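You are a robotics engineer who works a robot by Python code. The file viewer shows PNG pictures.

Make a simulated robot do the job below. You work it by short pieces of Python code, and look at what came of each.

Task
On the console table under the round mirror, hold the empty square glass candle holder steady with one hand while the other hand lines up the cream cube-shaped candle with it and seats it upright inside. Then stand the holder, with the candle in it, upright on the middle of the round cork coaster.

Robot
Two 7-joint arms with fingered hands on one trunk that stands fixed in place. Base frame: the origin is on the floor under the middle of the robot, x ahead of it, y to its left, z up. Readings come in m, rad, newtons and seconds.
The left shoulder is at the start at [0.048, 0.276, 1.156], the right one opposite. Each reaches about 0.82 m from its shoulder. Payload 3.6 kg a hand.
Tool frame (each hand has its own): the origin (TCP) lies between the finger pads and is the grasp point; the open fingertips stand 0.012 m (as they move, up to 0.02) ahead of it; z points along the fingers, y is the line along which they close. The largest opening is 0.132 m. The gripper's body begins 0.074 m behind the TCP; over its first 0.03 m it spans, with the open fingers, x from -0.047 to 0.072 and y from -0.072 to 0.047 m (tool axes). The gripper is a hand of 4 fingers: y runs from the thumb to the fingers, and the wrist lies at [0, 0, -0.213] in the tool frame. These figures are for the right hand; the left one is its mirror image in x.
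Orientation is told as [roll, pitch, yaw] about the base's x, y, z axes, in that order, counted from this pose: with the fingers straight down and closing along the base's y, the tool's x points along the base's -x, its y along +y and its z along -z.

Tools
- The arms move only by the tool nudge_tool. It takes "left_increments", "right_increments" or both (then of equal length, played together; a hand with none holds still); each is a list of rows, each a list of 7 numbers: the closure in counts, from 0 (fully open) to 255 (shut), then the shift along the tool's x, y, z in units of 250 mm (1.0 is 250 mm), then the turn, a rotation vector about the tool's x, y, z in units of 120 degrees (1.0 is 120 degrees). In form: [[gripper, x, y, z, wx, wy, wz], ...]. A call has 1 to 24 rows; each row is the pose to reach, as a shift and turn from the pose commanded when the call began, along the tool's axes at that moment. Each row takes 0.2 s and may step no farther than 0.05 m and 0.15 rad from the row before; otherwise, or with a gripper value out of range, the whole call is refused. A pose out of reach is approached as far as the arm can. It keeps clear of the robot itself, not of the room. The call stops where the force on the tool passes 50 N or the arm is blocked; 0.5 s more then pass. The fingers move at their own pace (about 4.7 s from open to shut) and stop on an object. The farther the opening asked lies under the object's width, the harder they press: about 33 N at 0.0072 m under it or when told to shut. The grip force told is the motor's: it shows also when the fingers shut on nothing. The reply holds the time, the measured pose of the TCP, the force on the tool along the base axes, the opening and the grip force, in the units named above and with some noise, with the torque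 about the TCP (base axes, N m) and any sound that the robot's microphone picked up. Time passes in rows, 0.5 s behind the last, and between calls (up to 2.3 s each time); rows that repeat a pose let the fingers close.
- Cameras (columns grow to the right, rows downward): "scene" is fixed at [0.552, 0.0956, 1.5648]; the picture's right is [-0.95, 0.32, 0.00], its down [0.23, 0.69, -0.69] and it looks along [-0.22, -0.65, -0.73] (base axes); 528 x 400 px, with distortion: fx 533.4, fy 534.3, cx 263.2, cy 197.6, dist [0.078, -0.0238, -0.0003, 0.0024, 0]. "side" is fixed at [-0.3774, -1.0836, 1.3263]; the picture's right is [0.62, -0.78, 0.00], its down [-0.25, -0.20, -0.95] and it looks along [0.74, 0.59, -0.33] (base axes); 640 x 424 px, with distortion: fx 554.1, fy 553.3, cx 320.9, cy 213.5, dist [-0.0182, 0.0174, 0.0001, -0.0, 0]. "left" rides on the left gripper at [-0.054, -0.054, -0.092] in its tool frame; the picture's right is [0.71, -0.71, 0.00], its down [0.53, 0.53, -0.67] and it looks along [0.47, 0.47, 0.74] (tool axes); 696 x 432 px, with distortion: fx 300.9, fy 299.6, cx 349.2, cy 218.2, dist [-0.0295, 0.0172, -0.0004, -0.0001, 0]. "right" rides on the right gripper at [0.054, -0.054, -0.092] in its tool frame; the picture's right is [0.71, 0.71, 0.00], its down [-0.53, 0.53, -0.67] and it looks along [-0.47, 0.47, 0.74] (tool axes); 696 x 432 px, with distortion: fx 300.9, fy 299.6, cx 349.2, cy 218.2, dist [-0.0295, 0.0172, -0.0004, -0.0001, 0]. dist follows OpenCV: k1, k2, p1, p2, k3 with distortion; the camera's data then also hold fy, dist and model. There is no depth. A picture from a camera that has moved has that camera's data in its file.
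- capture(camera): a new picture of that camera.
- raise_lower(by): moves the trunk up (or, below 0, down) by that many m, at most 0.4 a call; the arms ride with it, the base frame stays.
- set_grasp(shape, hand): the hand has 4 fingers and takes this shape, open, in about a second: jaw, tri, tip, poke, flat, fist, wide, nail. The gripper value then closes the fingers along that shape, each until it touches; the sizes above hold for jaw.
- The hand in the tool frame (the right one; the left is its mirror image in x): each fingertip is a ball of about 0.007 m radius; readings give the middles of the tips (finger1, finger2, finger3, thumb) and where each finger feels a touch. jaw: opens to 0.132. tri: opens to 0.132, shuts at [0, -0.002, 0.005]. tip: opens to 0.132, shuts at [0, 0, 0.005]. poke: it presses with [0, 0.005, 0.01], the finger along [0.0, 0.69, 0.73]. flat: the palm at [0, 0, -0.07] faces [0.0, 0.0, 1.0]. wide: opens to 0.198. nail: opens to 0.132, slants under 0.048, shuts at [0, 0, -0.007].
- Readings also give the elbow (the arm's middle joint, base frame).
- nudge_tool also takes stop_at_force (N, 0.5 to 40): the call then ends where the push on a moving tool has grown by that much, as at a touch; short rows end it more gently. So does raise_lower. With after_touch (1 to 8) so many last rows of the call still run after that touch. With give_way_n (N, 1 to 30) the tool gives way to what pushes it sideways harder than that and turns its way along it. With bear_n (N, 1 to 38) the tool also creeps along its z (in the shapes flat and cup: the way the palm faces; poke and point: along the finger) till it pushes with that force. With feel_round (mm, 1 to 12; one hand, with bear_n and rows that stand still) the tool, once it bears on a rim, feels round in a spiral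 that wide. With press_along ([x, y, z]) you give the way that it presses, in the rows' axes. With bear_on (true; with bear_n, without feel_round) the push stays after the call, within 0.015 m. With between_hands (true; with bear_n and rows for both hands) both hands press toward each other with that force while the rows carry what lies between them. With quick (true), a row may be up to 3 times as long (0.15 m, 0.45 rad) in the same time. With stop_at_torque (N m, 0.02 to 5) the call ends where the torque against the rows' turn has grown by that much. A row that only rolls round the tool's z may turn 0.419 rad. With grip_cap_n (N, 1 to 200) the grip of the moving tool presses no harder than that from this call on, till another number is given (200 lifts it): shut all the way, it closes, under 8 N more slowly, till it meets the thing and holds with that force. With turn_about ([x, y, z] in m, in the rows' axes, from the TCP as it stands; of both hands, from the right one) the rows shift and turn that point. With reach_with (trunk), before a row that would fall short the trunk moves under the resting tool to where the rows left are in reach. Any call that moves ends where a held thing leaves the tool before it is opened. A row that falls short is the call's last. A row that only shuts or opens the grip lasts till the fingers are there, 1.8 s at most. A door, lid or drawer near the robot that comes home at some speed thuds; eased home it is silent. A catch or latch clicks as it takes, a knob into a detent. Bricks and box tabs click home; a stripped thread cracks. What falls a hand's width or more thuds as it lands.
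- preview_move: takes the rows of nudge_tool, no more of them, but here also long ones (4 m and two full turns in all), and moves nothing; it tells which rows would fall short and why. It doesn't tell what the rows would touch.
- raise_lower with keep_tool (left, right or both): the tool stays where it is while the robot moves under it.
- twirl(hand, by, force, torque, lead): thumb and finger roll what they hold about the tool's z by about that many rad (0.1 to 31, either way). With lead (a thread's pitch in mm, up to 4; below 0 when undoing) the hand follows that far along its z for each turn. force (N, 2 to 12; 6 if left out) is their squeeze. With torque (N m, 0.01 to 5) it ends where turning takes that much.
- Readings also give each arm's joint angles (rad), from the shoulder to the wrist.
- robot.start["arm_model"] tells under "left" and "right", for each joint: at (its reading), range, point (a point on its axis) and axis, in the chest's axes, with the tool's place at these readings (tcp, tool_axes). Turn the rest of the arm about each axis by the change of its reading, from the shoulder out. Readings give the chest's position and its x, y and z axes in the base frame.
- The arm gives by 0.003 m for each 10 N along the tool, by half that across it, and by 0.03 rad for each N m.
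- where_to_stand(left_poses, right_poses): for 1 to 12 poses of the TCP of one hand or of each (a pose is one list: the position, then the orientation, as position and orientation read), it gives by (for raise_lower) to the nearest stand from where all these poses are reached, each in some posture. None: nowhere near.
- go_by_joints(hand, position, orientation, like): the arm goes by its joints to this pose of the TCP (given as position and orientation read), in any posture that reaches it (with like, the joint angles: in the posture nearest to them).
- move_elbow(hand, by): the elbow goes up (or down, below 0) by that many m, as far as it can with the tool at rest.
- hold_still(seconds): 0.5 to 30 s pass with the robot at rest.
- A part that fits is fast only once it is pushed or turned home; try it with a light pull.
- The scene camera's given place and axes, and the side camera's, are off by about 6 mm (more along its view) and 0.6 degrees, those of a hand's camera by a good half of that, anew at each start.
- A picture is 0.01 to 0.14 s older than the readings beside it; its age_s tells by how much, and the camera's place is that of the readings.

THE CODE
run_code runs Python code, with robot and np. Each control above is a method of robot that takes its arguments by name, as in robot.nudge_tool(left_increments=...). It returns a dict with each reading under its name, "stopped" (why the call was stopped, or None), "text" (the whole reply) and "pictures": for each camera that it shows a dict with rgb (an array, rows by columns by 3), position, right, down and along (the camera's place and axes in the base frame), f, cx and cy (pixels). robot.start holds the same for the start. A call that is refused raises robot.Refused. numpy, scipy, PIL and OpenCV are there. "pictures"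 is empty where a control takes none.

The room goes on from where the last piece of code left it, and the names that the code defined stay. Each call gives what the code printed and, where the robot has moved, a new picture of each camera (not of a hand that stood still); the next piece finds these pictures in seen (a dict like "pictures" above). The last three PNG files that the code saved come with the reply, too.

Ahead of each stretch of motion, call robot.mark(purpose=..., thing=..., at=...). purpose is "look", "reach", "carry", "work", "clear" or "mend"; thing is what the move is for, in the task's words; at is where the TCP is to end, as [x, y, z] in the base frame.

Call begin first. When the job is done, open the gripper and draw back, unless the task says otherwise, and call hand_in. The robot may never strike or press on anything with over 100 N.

Request:
begin()

```text
The code runs in /workdir/runs/start0.
time: 0.0
left_position: [0.3468, -0.0687, 1.0352]
left_orientation: [-0.001, 0.0, -0.001]
left_contact_force: [-0.2, -0.2, -0.5]
left_torque: [-0.02, 0.04, -0.02]
left_opening: 0.1316
left_finger_force: 0.0
left_shape: jaw
left_fingertips: [[-0.0733, 0.0, 0.0046], [0.0006, 0.0726, 0.0048], [0.0731, -0.0001, 0.0052], [0.0001, -0.0725, 0.0055]]
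left_joint angles: [1.738, 0.246, -1.084, 1.573, -1.459, 1.749, 0.122]
left_elbow: [0.3515, 0.2169, 1.1949]
right_position: [0.3033, -0.4399, 1.037]
right_orientation: [-0.001, 0.002, -0.002]
right_contact_force: [1.0, 0.0, 0.5]
right_torque: [0.04, 0.01, -0.03]
right_opening: 0.1318
right_finger_force: 0.0
right_shape: jaw
right_fingertips: [[0.0717, -0.0001, 0.0056], [0.0009, 0.0725, 0.0046], [-0.0721, 0.0, 0.0047], [-0.0002, -0.0734, 0.0048]]
right_joint angles: [0.026, 1.77, 0.304, 2.147, 1.902, -1.703, -0.934]
right_elbow: [0.0571, -0.5883, 1.2037]
trunk travel left (down, up): [-0.411, 0.265]
chest position: [0.0081, -0.0007, 1.133]
chest axes: [[0.9994, -0.0004, -0.0345], [0.0004, 1.0, 0.0001], [0.0345, -0.0001, 0.9994]]
at 0 s; pictures: scene, right, left, side
```

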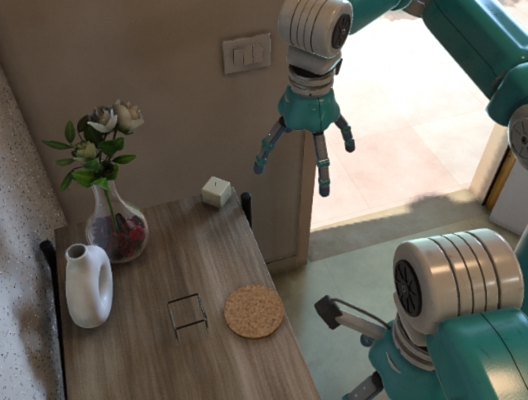

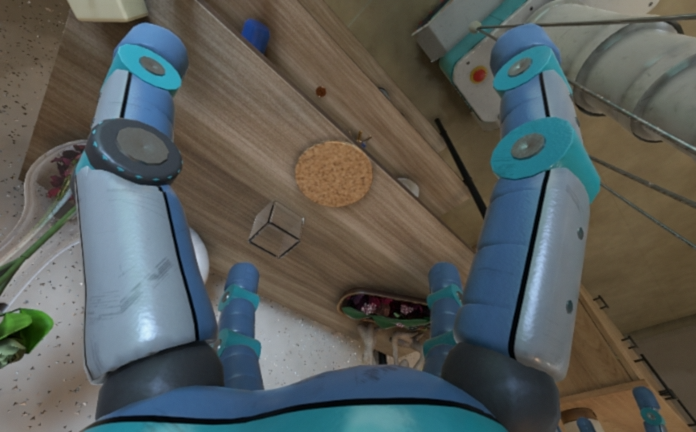

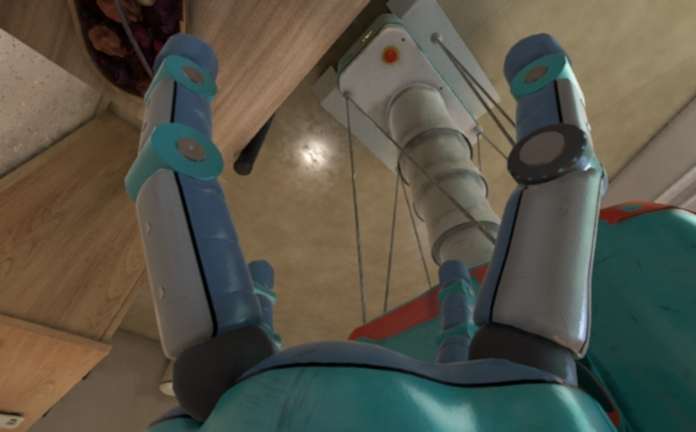

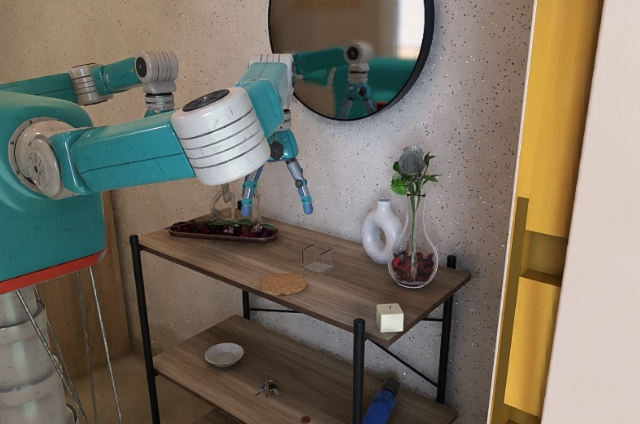

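```python
import cv2, json
from PIL import Image
S=robot.start
print(S.keys())
for k,v in S['pictures'].items():
    print(k,{a:(b if a!='rgb' else b.shape) for a,b in v.items()})
print(json.dumps(S['arm_model'],default=lambda x:np.array(x).tolist()))
def crop(p,box,s,name):
    im=Image.fromarray(p['rgb']).crop(box); im=im.resize((im.width*s,im.height*s),Image.BICUBIC); im.save(name)
P=S['pictures']
crop(P['scene'],(140,160,320,360),5,'a.png')
crop(P['side'],(240,220,440,350),5,'b.png')
crop(P['right'],(220,120,400,280),6,'c.png')
```

```text
dict_keys(['stopped', 'text', 'time', 'left_position', 'left_orientation', 'left_contact_force', 'left_torque', 'left_opening', 'left_finger_force', 'left_shape', 'left_fingertips', 'left_joint angles', 'left_elbow', 'right_position', 'right_orientation', 'right_contact_force', 'right_torque', 'right_opening', 'right_finger_force', 'right_shape', 'right_fingertips', 'right_joint angles', 'right_elbow', 'trunk travel left (down, up)', 'chest position', 'chest axes', 'pictures', 'arm_model'])
scene {'position': array([0.552 , 0.0956, 1.5648]), 'right': array([-0.9477,  0.3191,  0.    ]), 'down': array([ 0.2315,  0.6877, -0.6881]), 'along': array([-0.2196, -0.6521, -0.7256]), 'f': 533.4, 'cx': 263.2, 'cy': 197.6, 'fy': 534.3, 'dist': array([ 0.078 , -0.0238, -0.0003,  0.0024,  0.    ]), 'model': 'radial', 'age_s': 0.025, 'rgb': (400, 528, 3)}
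right {'position': array([ 0.2501, -0.4935,  1.1291]), 'right': array([-0.7072,  0.7071,  0.0014]), 'down': array([0.5264, 0.5252, 0.6686]), 'along': array([ 0.472 ,  0.4735, -0.7436]), 'f': 300.9, 'cx': 349.2, 'cy': 218.2, 'fy': 299.6, 'dist': array([-0.0295,  0.0172, -0.0004, -0.0001,  0.    ]), 'model': 'radial', 'age_s': 0.043, 'rgb': (432, 696, 3)}
left {'position': array([ 0.403 , -0.1217,  1.1262]), 'right': array([-7.068e-01, -7.074e-01,  4.000e-04]), 'down': array([-0.5259,  0.5258,  0.6686]), 'along': array([-0.4732,  0.4724, -0.7436]), 'f': 300.9, 'cx': 349.2, 'cy': 218.2, 'fy': 299.6, 'dist': array([-0.0295,  0.0172, -0.0004, -0.0001,  0.    ]), 'model': 'radial', 'age_s': 0.032, 'rgb': (432, 696, 3)}
side {'position': array([-0.3774, -1.0836,  1.3263]), 'right': array([ 0.6244, -0.7811,  0.    ]), 'down': array([-0.2546, -0.2035, -0.9454]), 'along': array([ 0.7385,  0.5903, -0.3259]), 'f': 554.1, 'cx': 320.9, 'cy': 213.5, 'fy': 553.3, 'dist': array([-0.0182,  0.0174,  0.0001, -0.    ,  0.    ]), 'model': 'radial', 'age_s': 0.029, 'rgb': (424, 640, 3)}
{"left": {"at": [1.738, 0.24627, -1.08402, 1.57184, -1.4591, 1.74812, 0.12165], "range": [[-1.15192, 2.96706], [-0.40143, 2.56563], [-2.56563, 2.56563], [0.03491, 2.51327], [-2.86234, 2.86234], [-2.00713, 2.00713], [-3.00197, 3.00197]], "point": [[0.0191, 0.2147, 0.0015], [0.0389, 0.2758, 0.0239], [0.1311, 0.2664, 0.0373], [0.3425, 0.2159, 0.0737], [0.3596, 0.1229, 0.0937], [0.3349, -0.0684, 0.1274], [0.3368, -0.0684, 0.0725]], "axis": [[0.0002, -0.9554, -0.2955], [-0.1671, -0.2913, 0.9419], [-0.9845, 0.1004, -0.1436], [0.123, -0.1875, -0.9745], [0.1259, 0.977, -0.1721], [0.992, -0.1218, 0.0342], [-0.0344, 0.0, 0.9994]], "slides": [false, false, false, false, false, false, false], "tcp": [0.3423, -0.0684, -0.0853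], "tool_axes": [[-0.9994, 0.0004, -0.0344], [0.0004, 1.0, 0.0], [0.0344, 0.0, -0.9994]]}, "right": {"at": [0.02688, 1.77064, 0.30456, 2.14763, 1.90154, -1.70327, -0.93305], "range": [[-1.15192, 2.96706], [-0.40143, 2.56563], [-2.56563, 2.56563], [0.03491, 2.51327], [-2.86234, 2.86234], [-2.00713, 2.00713], [-3.00197, 3.00197]], "point": [[0.0191, -0.2145, 0.0015], [0.0197, -0.2825, 0.0015], [0.0199, -0.3743, 0.0201], [0.048, -0.5864, 0.0728], [0.136, -0.5548, 0.0973], [0.291, -0.4391, 0.1285], [0.2929, -0.4392, 0.0735]], "axis": [[-0.0002, -0.9553, 0.2956], [-0.9996, -0.0079, -0.0263], [0.0025, -0.9801, 0.1986], [-0.3258, 0.1869, 0.9268], [0.7911, 0.5907, 0.159], [0.5954, -0.8031, 0.0208], [0.0344, -0.0005, -0.9994]], "slides": [false, false, false, false, false, false, false], "tcp": [0.2983, -0.4392, -0.0843], "tool_axes": [[-0.9994, -0.0005, -0.0344], [-0.0005, 1.0, -0.0005], [0.0344, -0.0005, -0.9994]]}}
at 0 s; pictures: a.png, b.png, c.png
```

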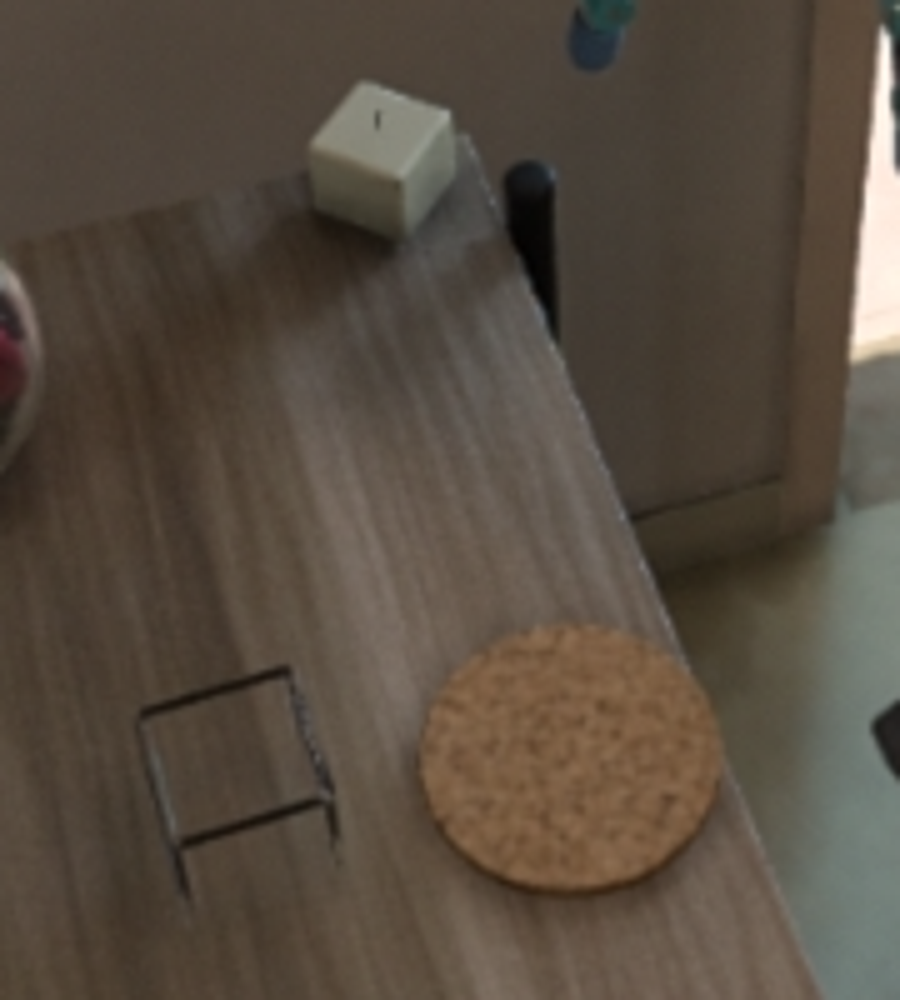

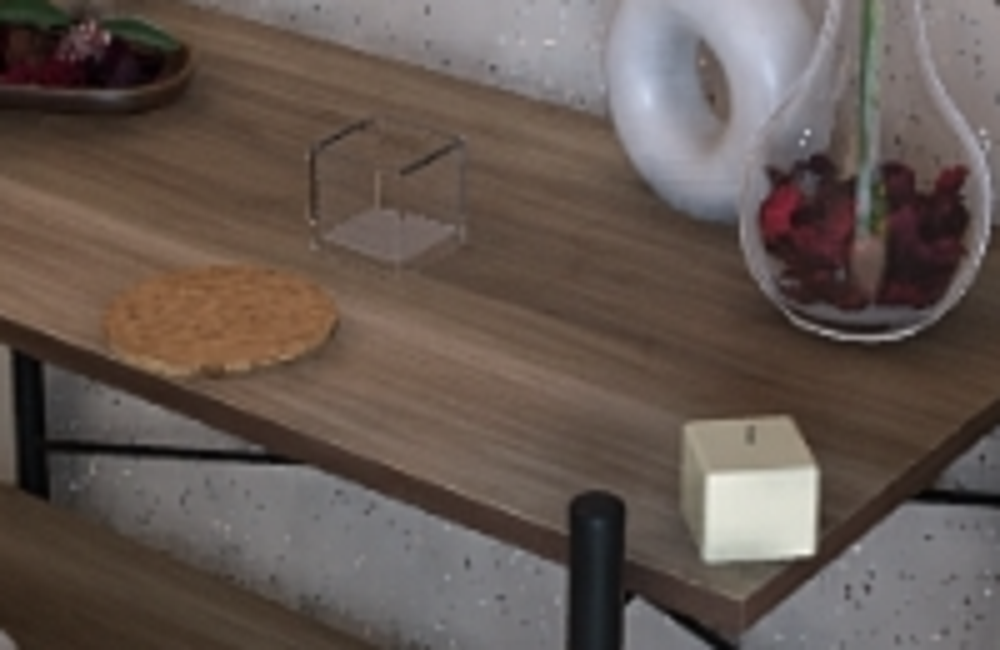

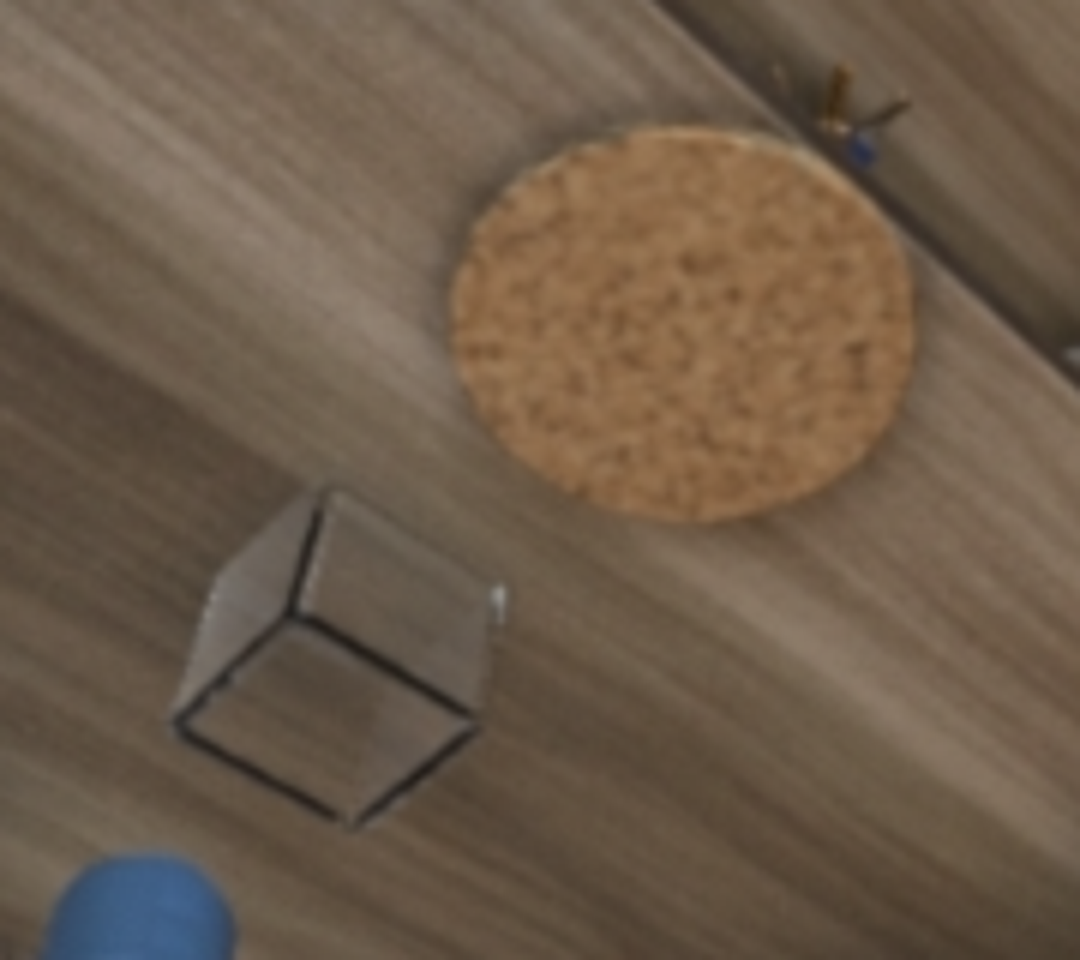

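```python
from scipy.spatial.transform import Rotation as Rot
from scipy.optimize import least_squares
def cap(cam,n=6):
    ims=[];ps=[]
    for i in range(n):
        p=robot.capture(camera=cam)['pictures'][cam]; ims.append(p['rgb'].astype(float)); ps.append(p)
    q=dict(p); q['rgb']=np.clip(np.mean(ims,0),0,255).round().astype(np.uint8)
    for k in ['position','right','down','along']:
        q[k]=np.mean([a[k] for a in ps],0)
    return q
def KD(p): return np.array([[p['f'],0,p['cx']],[0,p['fy'],p['cy']],[0,0,1]]),np.array(p['dist'],float)
def RC(p):
    R=np.array([p['right'],p['down'],p['along']]).T
    U,_,V=np.linalg.svd(R); return U@V
def ray(p,uv):
    K,D=KD(p); x=cv2.undistortPoints(np.array([[uv]],float),K,D)[0,0]
    d=RC(p)@np.array([x[0],x[1],1]); return np.array(p['position']),d/np.linalg.norm(d)
def proj(p,X):
    K,D=KD(p); X=np.atleast_2d(X); Xc=(X-p['position'])@RC(p)
    return cv2.projectPoints(Xc.astype(float),np.zeros(3),np.zeros(3),K,D)[0][:,0]
def onz(p,uv,z):
    o,d=ray(p,uv); return o+d*(z-o[2])/d[2]
def tri(obs):
    A=np.zeros((3,3));b=np.zeros(3)
    for p,uv in obs:
        o,d=ray(p,uv); M=np.eye(3)-np.outer(d,d); A+=M;b+=M@o
    X=np.linalg.solve(A,b)
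    return X,[ (proj(p,X)[0]-uv).round(1) for p,uv in obs]
def uc(box,s,X,Y): return np.array([box[0]+(X+.5)/s-.5, box[1]+(Y+.5)/s-.5])
np.set_printoptions(precision=4,suppress=True)
A0={c:cap(c,8) for c in ['scene','side','right','left']}
sc=lambda X,Y:(A0['scene'],uc((140,160),5,X,Y))
sd=lambda X,Y:(A0['side'],uc((240,220),5,X,Y))
rt=lambda X,Y:(A0['right'],uc((220,120),6,X,Y))
print('holder top')
for o in [[sc(288,668),sd(402,174),rt(295,612)],[sc(140,716),sd(465,140),rt(175,725)],[sc(176,846),sd(375,119),rt(352,828)],[sc(331,798),sd(311,151),rt(478,725)]]:
    print(tri(o))
print('coaster',tri([sc(571,756),sd(221,317),rt(683,325)]))
print('candle top')
for o in [[sc(364,80),sd(818,466)],[sc(453,111),sd(704,472)],[sc(401,179),sd(683,422)],[sc(309,146),sd(793,417)],[sc(378,129),sd(750,443)]]:
    print(tri(o))
print('candle bottom',tri([sc(455,170),sd(702,561)]))
print('table corner',tri([sc(467,135),sd(745,600)]))
crop(A0['scene'],(0,0,528,400),2,'a.png')
crop(A0['side'],(120,120,500,400),3,'b.png')
crop(A0['right'],(0,0,696,432),2,'c.png')
```

```text
holder top
(array([ 0.5001, -0.3834,  0.8478]), [array([0.3, 0.9]), array([ 1.3, -1.6]), array([ 1.8, -2.3])])
(array([ 0.5478, -0.3818,  0.8478]), [array([0.2, 0.5]), array([ 1.3, -1.4]), array([ 2.1, -2. ])])
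(array([ 0.5461, -0.3331,  0.8479]), [array([0.6, 1. ]), array([ 2.2, -2.1]), array([ 2.9, -2.8])])
(array([ 0.4986, -0.3341,  0.8473]), [array([0.5, 1.1]), array([ 2. , -1.9]), array([ 2.6, -2.8])])
coaster (array([ 0.4159, -0.3528,  0.7994]), [array([0.9, 0.9]), array([ 1.9, -0.9]), array([ 1.8, -1. ])])
candle top
(array([ 0.4056, -0.6486,  0.8333]), [array([0.5, 0.4]), array([ 0.6, -0.4])])
(array([ 0.3768, -0.6196,  0.8338]), [array([0.9, 0.6]), array([ 1.1, -0.6])])
(array([ 0.4054, -0.5919,  0.8326]), [array([1. , 0.7]), array([ 1.1, -0.5])])
(array([ 0.4345, -0.6212,  0.832 ]), [array([0.7, 0.5]), array([ 0.8, -0.4])])
(array([ 0.4068, -0.6202,  0.8329]), [array([0.9, 0.7]), array([ 1.1, -0.6])])
candle bottom (array([ 0.3765, -0.6213,  0.7984]), [array([1.2, 0.8]), array([ 1.5, -0.7])])
table corner (array([ 0.3666, -0.6439,  0.7948]), [array([0.5, 0.3]), array([ 0.6, -0.3])])
at 0 s; pictures: a.png, b.png, c.png
```

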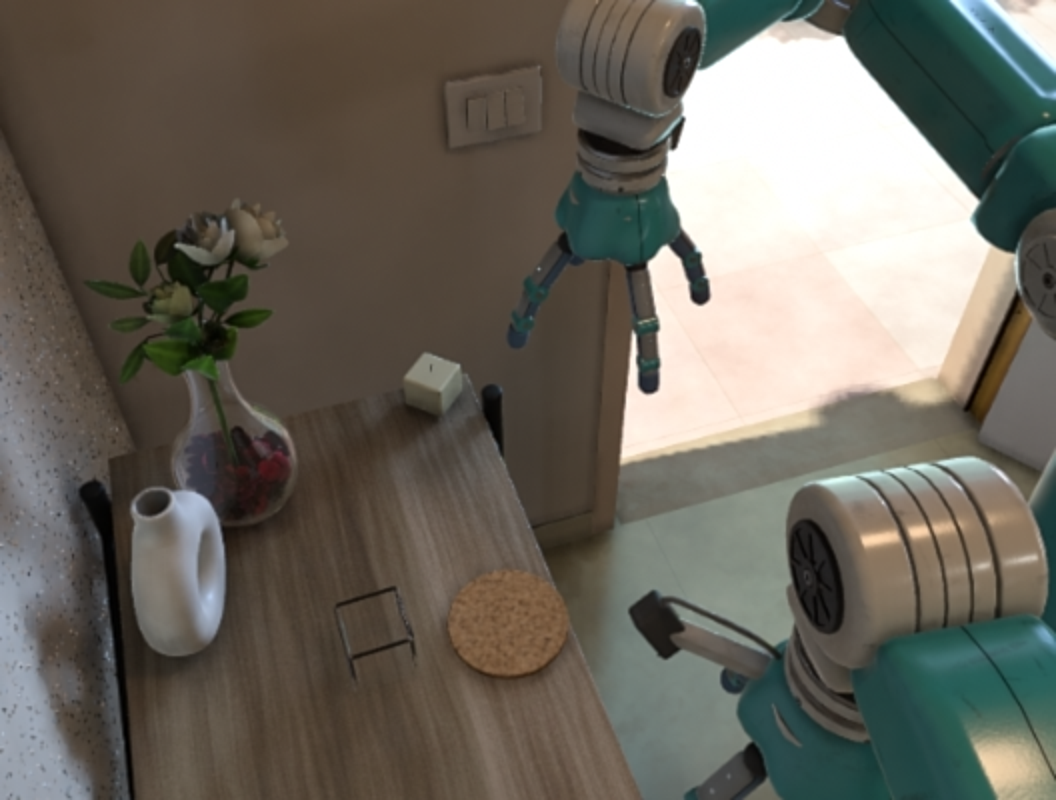

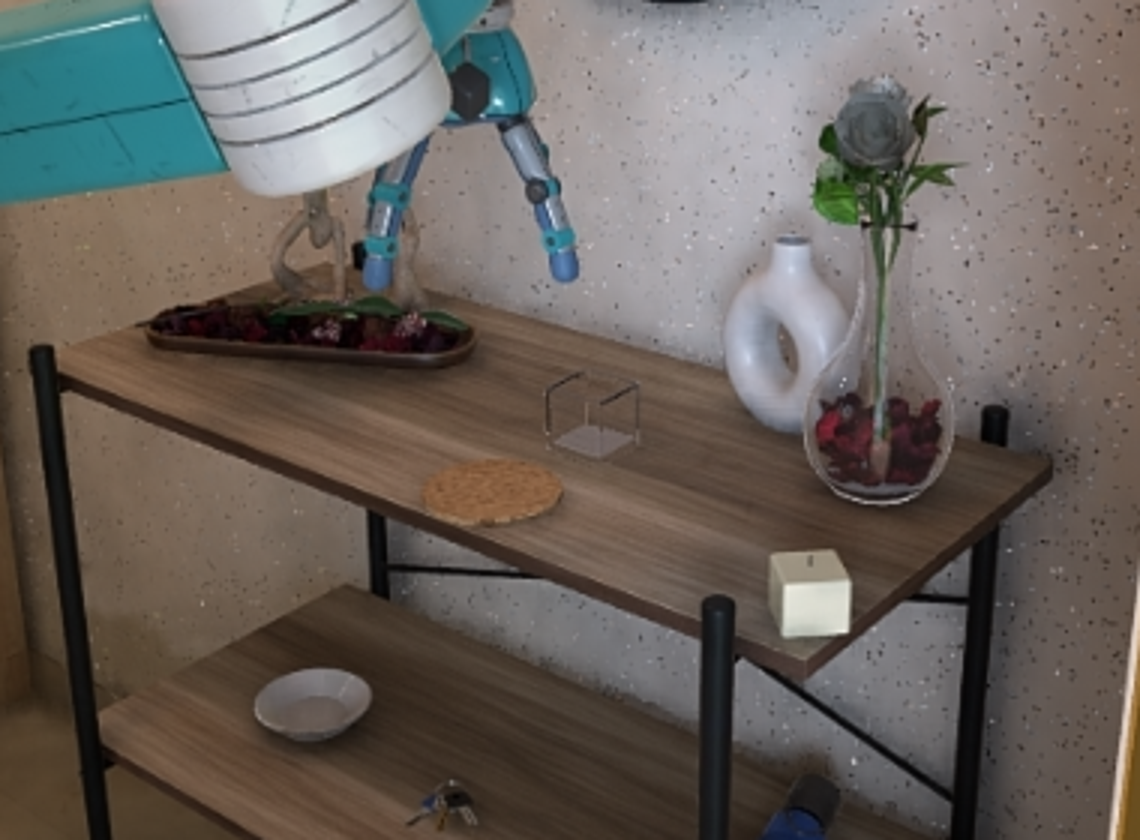

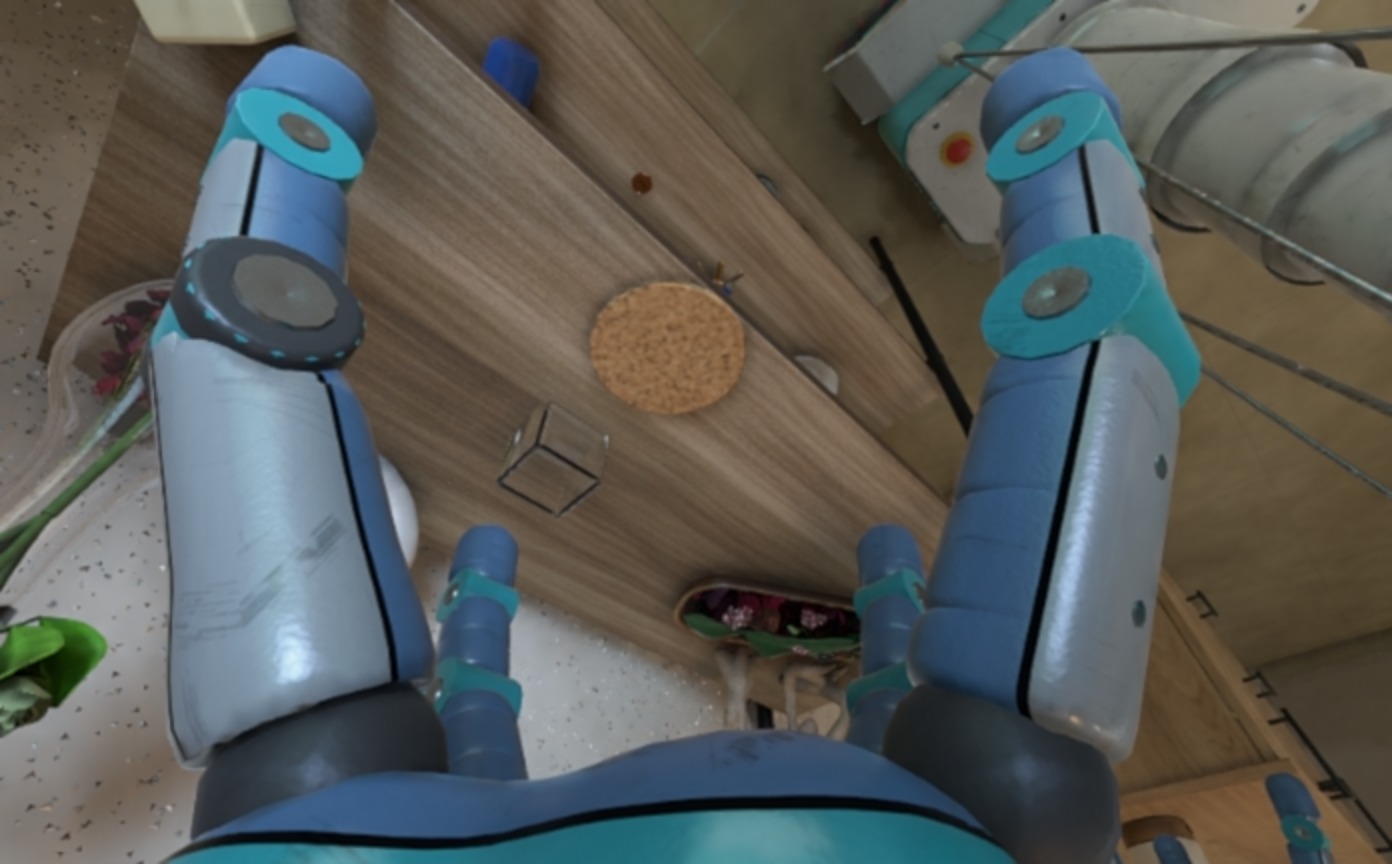

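```python
R0=np.diag([-1.,1,-1])
def o2R(o): return Rot.from_euler('xyz',o).as_matrix()@R0
def R2o(R): return Rot.from_matrix(R@R0.T).as_euler('xyz')
def sideR(az,th,roll):
    # az: heading of tool z in plan (deg), th: tilt from vertical, roll: angle in the tool xy plane that points down
    a,t,r=np.radians([az,th,roll])
    h=np.array([np.cos(a),np.sin(a),0]); z=h*np.sin(t)+np.array([0,0,-1])*np.cos(t)
    dn=-h*np.cos(t)+np.array([0,0,-1])*np.sin(t); s=np.cross(z,dn)
    x=dn*np.cos(r)-s*np.sin(r); y=dn*np.sin(r)+s*np.cos(r)
    return np.array([x,y,z]).T
for az in [-88,-78,-68,-55,-43]:
    for th in [60,80]:
        R=sideR(az,th,-45)
        r=robot.where_to_stand(left_poses=[[0.523,-0.355,0.85,*R2o(R)]])
        print(az,th,r['text'])
print(robot.where_to_stand(left_poses=[[0.523,-0.355,0.85,0,0,0]]))
```

```text
-88 60 by: None
-88 80 by: None
-78 60 by: None
-78 80 by: None
-68 60 by: None
-68 80 by: None
-55 60 by: None
-55 80 by: None
-43 60 by: None
-43 80 by: None
{'stopped': None, 'text': 'by: None', 'by': None, 'pictures': {}}
at 0 s; pictures: scene, side
```

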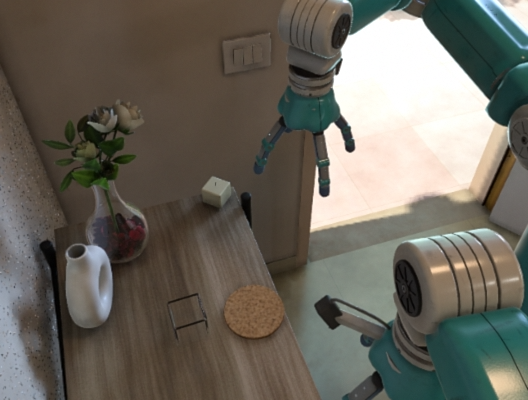

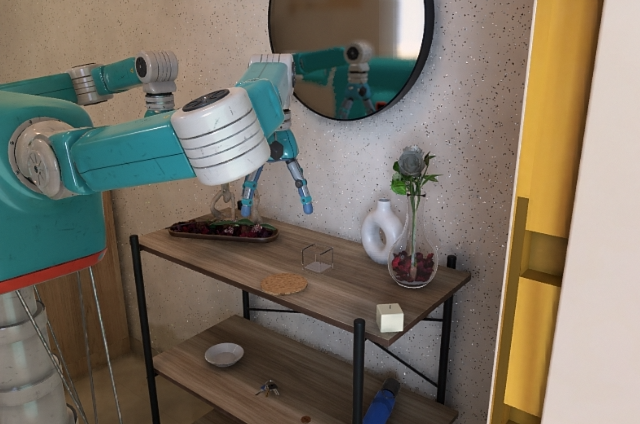

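```python
import time
t0=time.time()
def wts(L=None,Rr=None):
    kw={}
    if L is not None: kw['left_poses']=[[*map(float,p),*map(float,R2o(R))] for p,R in L]
    if Rr is not None: kw['right_poses']=[[*map(float,p),*map(float,R2o(R))] for p,R in Rr]
    return robot.where_to_stand(**kw)['by']
for roll in [-135,-90,-45,0,45,90,135,180]:
    print(roll,[wts([([0.523,-0.355,0.85],sideR(az,80,roll))]) for az in [-55]],time.time()-t0)
for pos in [[0.416,-0.353,0.85],[0.45,-0.3,0.85],[0.5,-0.3,0.85],[0.5,-0.25,0.85],[0.45,-0.22,0.85],[0.45,-0.15,0.85]]:
    print(pos,[wts([(pos,sideR(az,th,-45))]) for az,th in [(-88,80),(-55,80),(-55,45),(-55,0)]],time.time()-t0)
```

```text
-135 [None] 0.15557527542114258
-90 [None] 0.28739023208618164
-45 [None] 0.7940683364868164
0 [None] 1.1277451515197754
45 [None] 1.2661466598510742
90 [None] 1.4528934955596924
135 [None] 1.640779733657837
180 [None] 1.7728421688079834
[0.416, -0.353, 0.85] [None, None, None, None] 2.3279855251312256
[0.45, -0.3, 0.85] [-0.3, -0.4, None, None] 2.8734865188598633
[0.5, -0.3, 0.85] [-0.3, -0.4, None, None] 3.3967273235321045
[0.5, -0.25, 0.85] [-0.3, -0.2, -0.2, None] 3.9061872959136963
[0.45, -0.22, 0.85] [-0.2, -0.1, -0.1, None] 4.419818639755249
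[0.45, -0.15, 0.85] [-0.1, 0.0, 0.0, None] 5.017793893814087
at 0 s; pictures: scene, side
```

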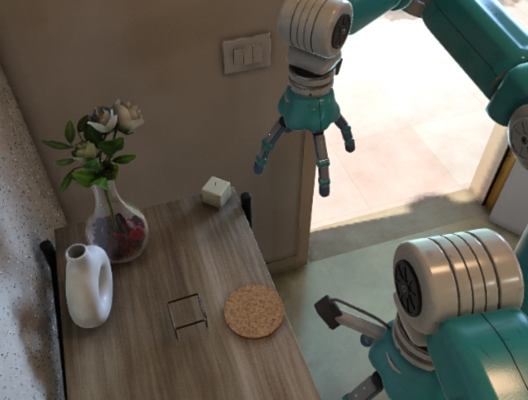

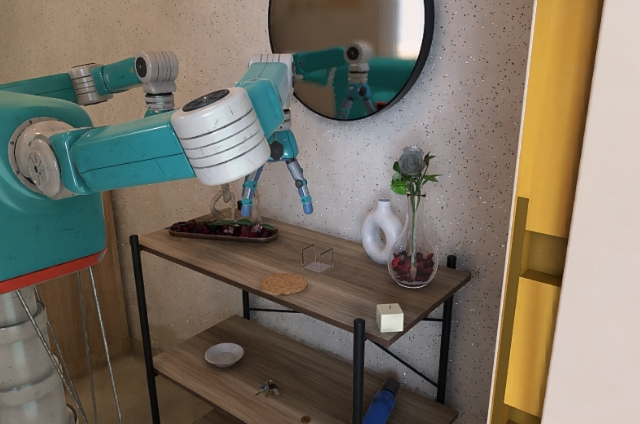

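```python
sc2=lambda X,Y:(A0['scene'],uc((0,0),2,X,Y))
sd3=lambda X,Y:(A0['side'],uc((120,120),3,X,Y))
rt2=lambda X,Y:(A0['right'],uc((0,0),2,X,Y))
print('post',tri([sc2(492,391),sd3(717,602)]))
print('white vase top',tri([sc2(152,502),sd3(792,241)]))
print('white vase body',tri([sc2(180,570),sd3(787,350)]))
print('glass vase',tri([sc2(235,465),sd3(880,430)]))
print('rose',tri([sc2(256,232),sd3(875,120)]))
print('tray rim',[onz(*sd3(*u),0.815) for u in [(474,335),(440,356),(300,347),(146,330)]],[onz(*rt2(*u),0.815) for u in [(675,612),(710,582),(850,602)]])
print('left post',onz(*sd3(41,350),0.82),'table edge',onz(*sd3(60,372),0.796),onz(*sd3(400,510),0.796),onz(*sc2(640,798),0.796))
print('wall',onz(*sc2(600,535),0))
for x in [0.43,0.46,0.49]:
    for y in [-0.14,-0.17,-0.20,-0.23]:
        print(x,y,[wts([([x,y,0.86],sideR(az,th,-45))]) for az,th in [(-45,85),(-60,85),(-75,85),(-45,75)]])
```

```text
post (array([ 0.355 , -0.5883,  0.8196]), [array([1.1, 0.7]), array([ 1.3, -0.6])])
white vase top (array([ 0.6548, -0.4446,  0.9451]), [array([1.5, 1.2]), array([ 1. , -0.7])])
white vase body (array([ 0.6542, -0.4453,  0.8568]), [array([1.9, 1.4]), array([ 1.3, -0.9])])
glass vase (array([ 0.6012, -0.5576,  0.838 ]), [array([1. , 0.8]), array([ 0.9, -0.6])])
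rose (array([ 0.5413, -0.5689,  1.0755]), [array([-1.4, -1.6]), array([-1.1,  1.1])])
tray rim [array([ 0.6004, -0.1587,  0.815 ]), array([ 0.5464, -0.1701,  0.815 ]), array([ 0.4873, -0.063 ,  0.815 ]), array([0.4308, 0.0729, 0.815 ])] [array([ 0.6254, -0.1498,  0.815 ]), array([ 0.5671, -0.1617,  0.815 ]), array([ 0.4973, -0.045 ,  0.815 ])]
left post [0.3386 0.091  0.82  ] table edge [0.353  0.0894 0.796 ] [ 0.3514 -0.3185  0.796 ] [ 0.37   -0.1885  0.796 ]
wall [ 0.064  -0.9426  0.    ]
0.43 -0.14 [0.0, 0.0, 0.0, 0.0]
0.43 -0.17 [-0.2, 0.0, -0.1, 0.0]
0.43 -0.2 [-0.3, -0.1, -0.1, -0.2]
0.43 -0.23 [-0.3, -0.2, -0.1, -0.2]
0.46 -0.14 [0.0, 0.0, -0.1, 0.0]
0.46 -0.17 [-0.2, -0.1, -0.1, -0.1]
0.46 -0.2 [-0.3, -0.1, -0.1, -0.2]
0.46 -0.23 [-0.3, -0.1, -0.2, -0.2]
0.49 -0.14 [0.0, -0.1, -0.1, 0.0]
0.49 -0.17 [-0.2, -0.1, -0.1, -0.1]
0.49 -0.2 [-0.3, -0.1, -0.2, -0.2]
0.49 -0.23 [-0.3, -0.2, -0.2, -0.2]
at 0 s; pictures: scene, side
```

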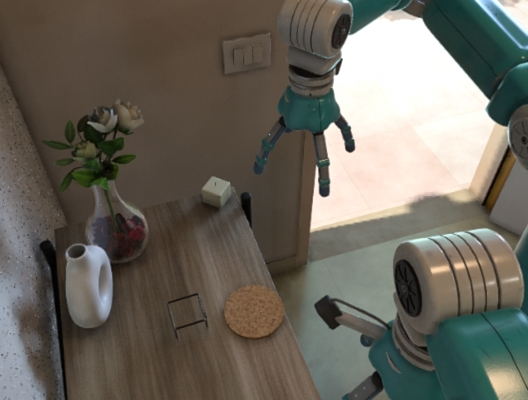

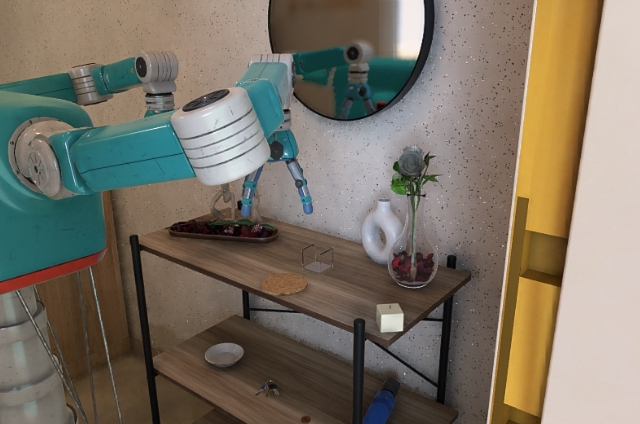

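```python
from scipy.spatial.transform import Slerp
from scipy.interpolate import CubicSpline, PchipInterpolator
r=robot.capture(camera='scene'); print(r.keys()); 
CMD={'left':[np.array(S['left_position']),o2R([0,0,0]),0.],'right':[np.array(S['right_position']),o2R([0,0,0]),0.]}
def downR(yaw): return o2R([0,0,np.radians(yaw)])
def ease(u): return 0.5*(u*u*(3-2*u))+0.5*(0.5-0.5*np.cos(np.pi*u))
def path(start,wps,n,ts=None):
    # wps: list of (pos,R,grip); smooth curve through them
    W=[start]+list(wps); Pp=np.array([w[0] for w in W],float)
    if ts is None:
        d=[max(np.linalg.norm(Pp[i+1]-Pp[i])/0.05,Rot.from_matrix(W[i][1].T@W[i+1][1]).magnitude()/0.15,1e-3) for i in range(len(W)-1)]
        ts=np.r_[0,np.cumsum(d)]/np.sum(d)
    ts=np.array(ts,float); ts[-1]=1
    fp=PchipInterpolator(ts,Pp); sl=Slerp(ts,Rot.from_matrix([w[1] for w in W]))
    out=[]
    for i in range(1,n+1):
        u=min(1,0.25*i/n+0.75*ease(i/n))
        out.append((fp(u),sl(u).as_matrix(),float(np.interp(u,ts,[w[2] for w in W]))))
    return out
def rows(start,pts):
    p0,Ra=start[0],start[1]
    return [[float(round(g)),*map(float,Ra.T@(p-p0)/0.25),*map(float,Rot.from_matrix(Ra.T@R).as_rotvec()/np.radians(120))] for p,R,g in pts]
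LOG=[]
def show(r,hands=('left','right')):
    print('stopped:',r['stopped'],'t',r.get('time'))
    for l in r['text'].split('\n'):
        if any(l.startswith(h) for h in hands) or not (l.startswith('left') or l.startswith('right')): print(l)
def go(L=None,Rr=None,**kw):
    a={}
    if L is not None: a['left_increments']=rows(CMD['left'],L)
    if Rr is not None: a['right_increments']=rows(CMD['right'],Rr)
    r=robot.nudge_tool(**a,**kw); LOG.append(r)
    for h,pt in (('left',L),('right',Rr)):
        if pt is None: continue
        CMD[h]=list(pt[-1])
        e=np.array(r[h+'_position'])-CMD[h][0]; er=Rot.from_matrix(o2R(r[h+'_orientation'])@CMD[h][1].T).as_rotvec()
        print(h,'err',e,er)
        if r['stopped'] or np.linalg.norm(e)>0.005:
            CMD[h]=[np.array(r[h+'_position']),o2R(r[h+'_orientation']),pt[-1][2]]; print('CMD reset')
    show(r,[h for h,pt in (('left',L),('right',Rr)) if pt is not None])
    return r
AZ=-48;TH=82
hL=np.array([np.cos(np.radians(AZ)),np.sin(np.radians(AZ)),0])
SP=np.array([0.417,-0.155,0.796])
RL=sideR(AZ,TH,-45)
Lg=SP-0.014*hL+[0,0,0.06]
Lpre=Lg-0.085*hL+[0,0,0.03]
pl=path(CMD['left'],[(Lpre,RL,60)],22)
print(robot.preview_move(left_increments=rows(CMD['left'],pl+[((Lg+Lpre)/2,RL,60),(Lg,RL,60)]))['text'])
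for yaw in [2,92,-88]:
  pr=[([0.523,-0.358,0.92],downR(yaw),100),([0.523,-0.358,0.84],downR(yaw),100),([0.48,-0.25,0.88],downR(42),100),([0.417,-0.155,0.84],downR(42),100),([0.417,-0.2,0.92],downR(42),100),([0.406,-0.62,0.9],downR(45),100),([0.406,-0.62,0.83],downR(45),100)]
  print(yaw,robot.preview_move(right_increments=rows(CMD['right'],[(np.array(a),b,c) for a,b,c in pr]))['text'])
```

```text
dict_keys(['stopped', 'text', 'taken', 'pictures'])
left hand would fall short: row 13, 14, 15, 16, 17, 18, 19, 20, 21, 22, 23, 24 (row 13: the arm would meet the robot's body; short by 0.008 m and 0.105 rad; another posture of the arm reaches the last pose; with reach_with the robot looks for a place from which the rows are in reach)
left fingertips at the last pose, as now bent (base frame): [[0.378, -0.188, 0.907], [0.454, -0.119, 0.907], [0.445, -0.108, 0.805], [0.368, -0.177, 0.805]]
2 every row is in reach
right fingertips at the last pose, as now bent (base frame): [[0.355, -0.67, 0.826], [0.355, -0.569, 0.826], [0.457, -0.569, 0.826], [0.458, -0.671, 0.826]]
92 every row is in reach
right fingertips at the last pose, as now bent (base frame): [[0.355, -0.67, 0.826], [0.355, -0.569, 0.826], [0.457, -0.569, 0.826], [0.458, -0.671, 0.826]]
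-88 every row is in reach
right fingertips at the last pose, as now bent (base frame): [[0.355, -0.67, 0.826], [0.355, -0.569, 0.826], [0.457, -0.569, 0.826], [0.458, -0.671, 0.826]]
at 0 s; pictures: scene, side
```

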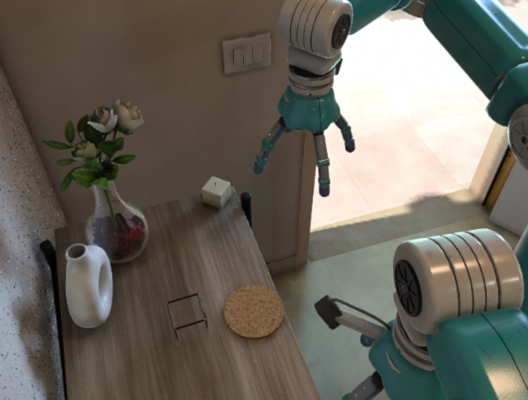

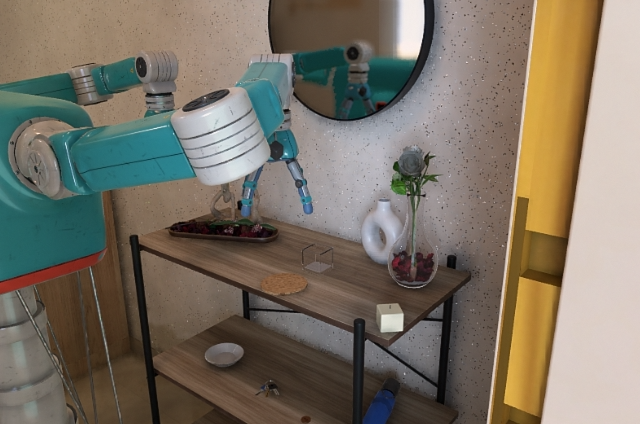

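```python
AM=S['arm_model']; Cp=np.array(S['chest position']); CR=np.array(S['chest axes']).T
def fk(h,q):
    m=AM[h]; R=np.eye(3); t=np.zeros(3); pts=[];axs=[]
    for i in range(7):
        a=np.array(m['axis'][i]); a/=np.linalg.norm(a); p=np.array(m['point'][i])
        pts.append(Cp+CR@(R@p+t)); axs.append(CR@R@a)
        Ri=Rot.from_rotvec(a*(q[i]-m['at'][i])).as_matrix(); t=R@(p-Ri@p)+t; R=R@Ri
    return Cp+CR@(R@np.array(m['tcp'])+t), CR@R@np.array(m['tool_axes']).T, np.array(pts),np.array(axs)
print(fk('left',S['left_joint angles'])[:3])
def test(SP,AZ,TH,back=0.06,up=0.04,roll=-45):
    h=np.array([np.cos(np.radians(AZ)),np.sin(np.radians(AZ)),0]); R=sideR(AZ,TH,roll)
    g=SP-0.014*h+[0,0,0.06]; pre=g-back*h+[0,0,up]
    w0=CMD['left'][0]-0.213*CMD['left'][1][:,2]; w1=pre-0.213*R[:,2]
    pw=path([w0,CMD['left'][1],0],[(w1,R,60)],22)
    pl=[(p+0.213*Q[:,2],Q,gg) for p,Q,gg in pw]
    return robot.preview_move(left_increments=rows(CMD['left'],pl+[((g+pre)/2,R,60),(g,R,60)]))['text'].split('\n')[0]
for sp in [[0.417,-0.155,0.796],[0.43,-0.17,0.796],[0.417,-0.13,0.796]]:
  for az in [-48,-56,-64]:
    for th in [75,82]:
        print(sp,az,th,test(np.array(sp),az,th)[:200])
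```

```text
(array([ 0.3468, -0.0691,  1.0359]), array([[-1.    ,  0.0019,  0.    ],
       [ 0.0019,  1.    ,  0.0011],
       [-0.    ,  0.0011, -1.    ]]), array([[ 0.0273,  0.214 ,  1.1339],
       [ 0.0479,  0.2751,  1.1556],
       [ 0.1405,  0.2656,  1.1658],
       [ 0.353 ,  0.215 ,  1.1948],
       [ 0.3706,  0.1219,  1.2142],
       [ 0.3468, -0.0693,  1.2487],
       [ 0.3468, -0.0693,  1.1938]]))
[0.417, -0.155, 0.796] -48 75 left hand would fall short: row 16, 17, 18, 19, 20, 21, 22, 23, 24 (row 16: joint 5 at its end (1 is at the shoulder); short by 0.007 m and 0.087 rad; another posture of the arm reaches the last pose;
[0.417, -0.155, 0.796] -48 82 left hand would fall short: row 15, 16, 17, 18, 19, 20, 21, 22, 23, 24 (row 15: joint 5 at its end (1 is at the shoulder); short by 0.003 m and 0.052 rad; another posture of the arm reaches the last p
[0.417, -0.155, 0.796] -56 75 left hand would fall short: row 15, 16, 17, 18, 19, 20, 21, 22, 23, 24 (row 15: joint 5 at its end (1 is at the shoulder); short by 0.004 m and 0.052 rad; another posture of the arm reaches the last p
[0.417, -0.155, 0.796] -56 82 left hand would fall short: row 15, 16, 17, 18, 19, 20, 21, 22, 23, 24 (row 15: joint 5 at its end (1 is at the shoulder); short by 0.01 m and 0.157 rad; another posture of the arm reaches the last po
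[0.417, -0.155, 0.796] -64 75 left hand would fall short: row 16, 17, 18, 19, 20, 21, 22, 23, 24 (row 16: joint 5 at its end (1 is at the shoulder); short by 0.011 m and 0.14 rad; another posture of the arm reaches the last pose; 
[0.417, -0.155, 0.796] -64 82 left hand would fall short: row 14, 15, 16, 17, 18, 19, 20, 21, 22, 23, 24 (row 14: joint 5 at its end (1 is at the shoulder); short by 0.004 m and 0.07 rad; another posture of the arm reaches the las
[0.43, -0.17, 0.796] -48 75 left hand would fall short: row 16, 17, 18, 19, 20, 21, 22, 23, 24 (row 16: joint 5 at its end (1 is at the shoulder); short by 0.004 m and 0.052 rad; another posture of the arm reaches the last pose;
[0.43, -0.17, 0.796] -48 82 left hand would fall short: row 16, 17, 18, 19, 20, 21, 22, 23, 24 (row 16: the arm would meet the robot's body; short by 0.011 m and 0.14 rad; another posture of the arm reaches the last pose; with r
[0.43, -0.17, 0.796] -56 75 left hand would fall short: row 16, 17, 18, 19, 20, 21, 22, 23, 24 (row 16: joint 5 at its end (1 is at the shoulder); short by 0.012 m and 0.14 rad; another posture of the arm reaches the last pose; 
[0.43, -0.17, 0.796] -56 82 left hand would fall short: row 15, 16, 17, 18, 19, 20, 21, 22, 23, 24 (row 15: joint 5 at its end (1 is at the shoulder); short by 0.01 m and 0.157 rad; another posture of the arm reaches the last po
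[0.43, -0.17, 0.796] -64 75 left hand would fall short: row 16, 17, 18, 19, 20, 21, 22, 23, 24 (row 16: joint 5 at its end (1 is at the shoulder); short by 0.009 m and 0.122 rad; another posture of the arm reaches the last pose;
[0.43, -0.17, 0.796] -64 82 left hand would fall short: row 14, 15, 16, 17, 18, 19, 20, 21, 22, 23, 24 (row 14: joint 5 at its end (1 is at the shoulder); short by 0.003 m and 0.052 rad; another posture of the arm reaches the la
[0.417, -0.13, 0.796] -48 75 left hand would fall short: row 16, 17, 18, 19, 20, 21, 22, 23, 24 (row 16: joint 5 at its end (1 is at the shoulder); short by 0.008 m and 0.105 rad; another posture of the arm reaches the last pose;
[0.417, -0.13, 0.796] -48 82 left hand would fall short: row 15, 16, 17, 18, 19, 20, 21, 22, 23, 24 (row 15: joint 5 at its end (1 is at the shoulder); short by 0.006 m and 0.087 rad; another posture of the arm reaches the last p
[0.417, -0.13, 0.796] -56 75 left hand would fall short: row 15, 16, 17, 18, 19, 20, 21, 22, 23, 24 (row 15: joint 5 at its end (1 is at the shoulder); short by 0.004 m and 0.07 rad; another posture of the arm reaches the last po
[0.417, -0.13, 0.796] -56 82 left hand would fall short: row 14, 15, 16, 17, 18, 19, 20, 21, 22, 23, 24 (row 14: joint 5 at its end (1 is at the shoulder); short by 0.003 m and 0.052 rad; another posture of the arm reaches the la
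[0.417, -0.13, 0.796] -64 75 left hand would fall short: row 16, 17 (row 16: joint 5 at its end (1 is at the shoulder); short by 0.008 m and 0.105 rad; another posture of the arm reaches the last pose; with reach_with the robot l
[0.417, -0.13, 0.796] -64 82 left hand would fall short: row 14, 15, 16, 17, 18, 19, 20, 21, 22, 23, 24 (row 14: joint 5 at its end (1 is at the shoulder); short by 0.004 m and 0.07 rad; another posture of the arm reaches the las
at 0 s; pictures: scene, side
```

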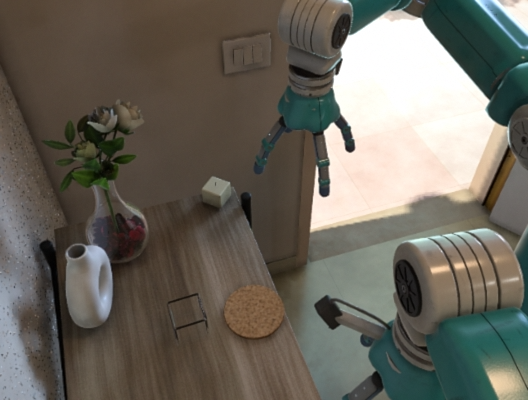

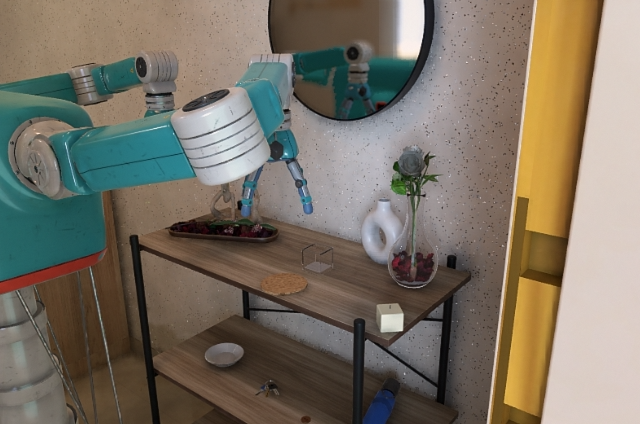

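```python
def ik(h,p,R,q0,fix=None):
    lo,hi=np.array(AM[h]['range']).T
    def f(q):
        a,b,pts,_=fk(h,q)
        e=np.r_[(a-p)*5,Rot.from_matrix(b@R.T).as_rotvec()]
        if fix: e=np.r_[e,0.5*(q[fix[0]]-fix[1])]
        return e
    s=least_squares(f,np.clip(q0,lo+1e-3,hi-1e-3),bounds=(lo,hi)); return s.x,np.linalg.norm(s.fun)
for sp,az,th in [([0.417,-0.155,0.796],-48,82),([0.417,-0.155,0.796],-60,80)]:
    h=np.array([np.cos(np.radians(az)),np.sin(np.radians(az)),0]); R=sideR(az,th,-45); g=np.array(sp)-0.014*h+[0,0,0.06]
    print(sp,az,th)
    for q3 in [-1.4,-1.1,-0.8,-0.5,-0.2]:
        for w in [(-2.5,0.6,0),(0,-0.6,0),(2.5,0.6,0)]:
            q,e=ik('left',g,R,np.array([1,0.2,q3,1.5,*w]),(2,q3))
            if e<2e-3: print(q.round(2),fk('left',q)[2][[3,5]].round(3).tolist())
```

```text
[0.417, -0.155, 0.796] -48 82
[ 0.79  0.25 -1.4   1.74 -0.63 -0.78  2.24] [[0.258, 0.3, 0.913], [0.267, 0.012, 0.886]]
[ 0.79  0.25 -1.4   1.74  2.51  0.78 -0.9 ] [[0.258, 0.3, 0.913], [0.267, 0.012, 0.886]]
[ 0.47  0.13 -1.1   1.73 -0.5  -0.57  1.72] [[0.176, 0.285, 0.855], [0.267, 0.012, 0.886]]
[ 0.47  0.13 -1.1   1.73  2.64  0.57 -1.42] [[0.176, 0.285, 0.855], [0.267, 0.012, 0.886]]
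[ 0.14 -0.11 -0.8   1.72 -0.02 -0.44  0.8 ] [[0.078, 0.225, 0.83], [0.267, 0.012, 0.886]]
[0.417, -0.155, 0.796] -60 80
[ 0.87  0.34 -1.4   1.73 -0.52 -0.51  2.24] [[0.279, 0.323, 0.939], [0.305, 0.039, 0.893]]
[ 0.87  0.34 -1.4   1.73  2.62  0.51 -0.9 ] [[0.279, 0.323, 0.939], [0.305, 0.039, 0.893]]
[ 0.59  0.24 -1.1   1.72 -0.09 -0.4   1.48] [[0.213, 0.312, 0.878], [0.305, 0.039, 0.893]]
[ 0.31  0.03 -0.8   1.71 -2.68  0.48 -2.59] [[0.132, 0.263, 0.837], [0.305, 0.039, 0.893]]
[ 0.31  0.03 -0.8   1.71  0.46 -0.48  0.55] [[0.132, 0.263, 0.837], [0.305, 0.039, 0.893]]
[ 0.04 -0.32 -0.5   1.7   0.67 -0.74 -0.14] [[0.053, 0.171, 0.842], [0.305, 0.039, 0.893]]
at 0 s; pictures: none, as the robot has not moved
```

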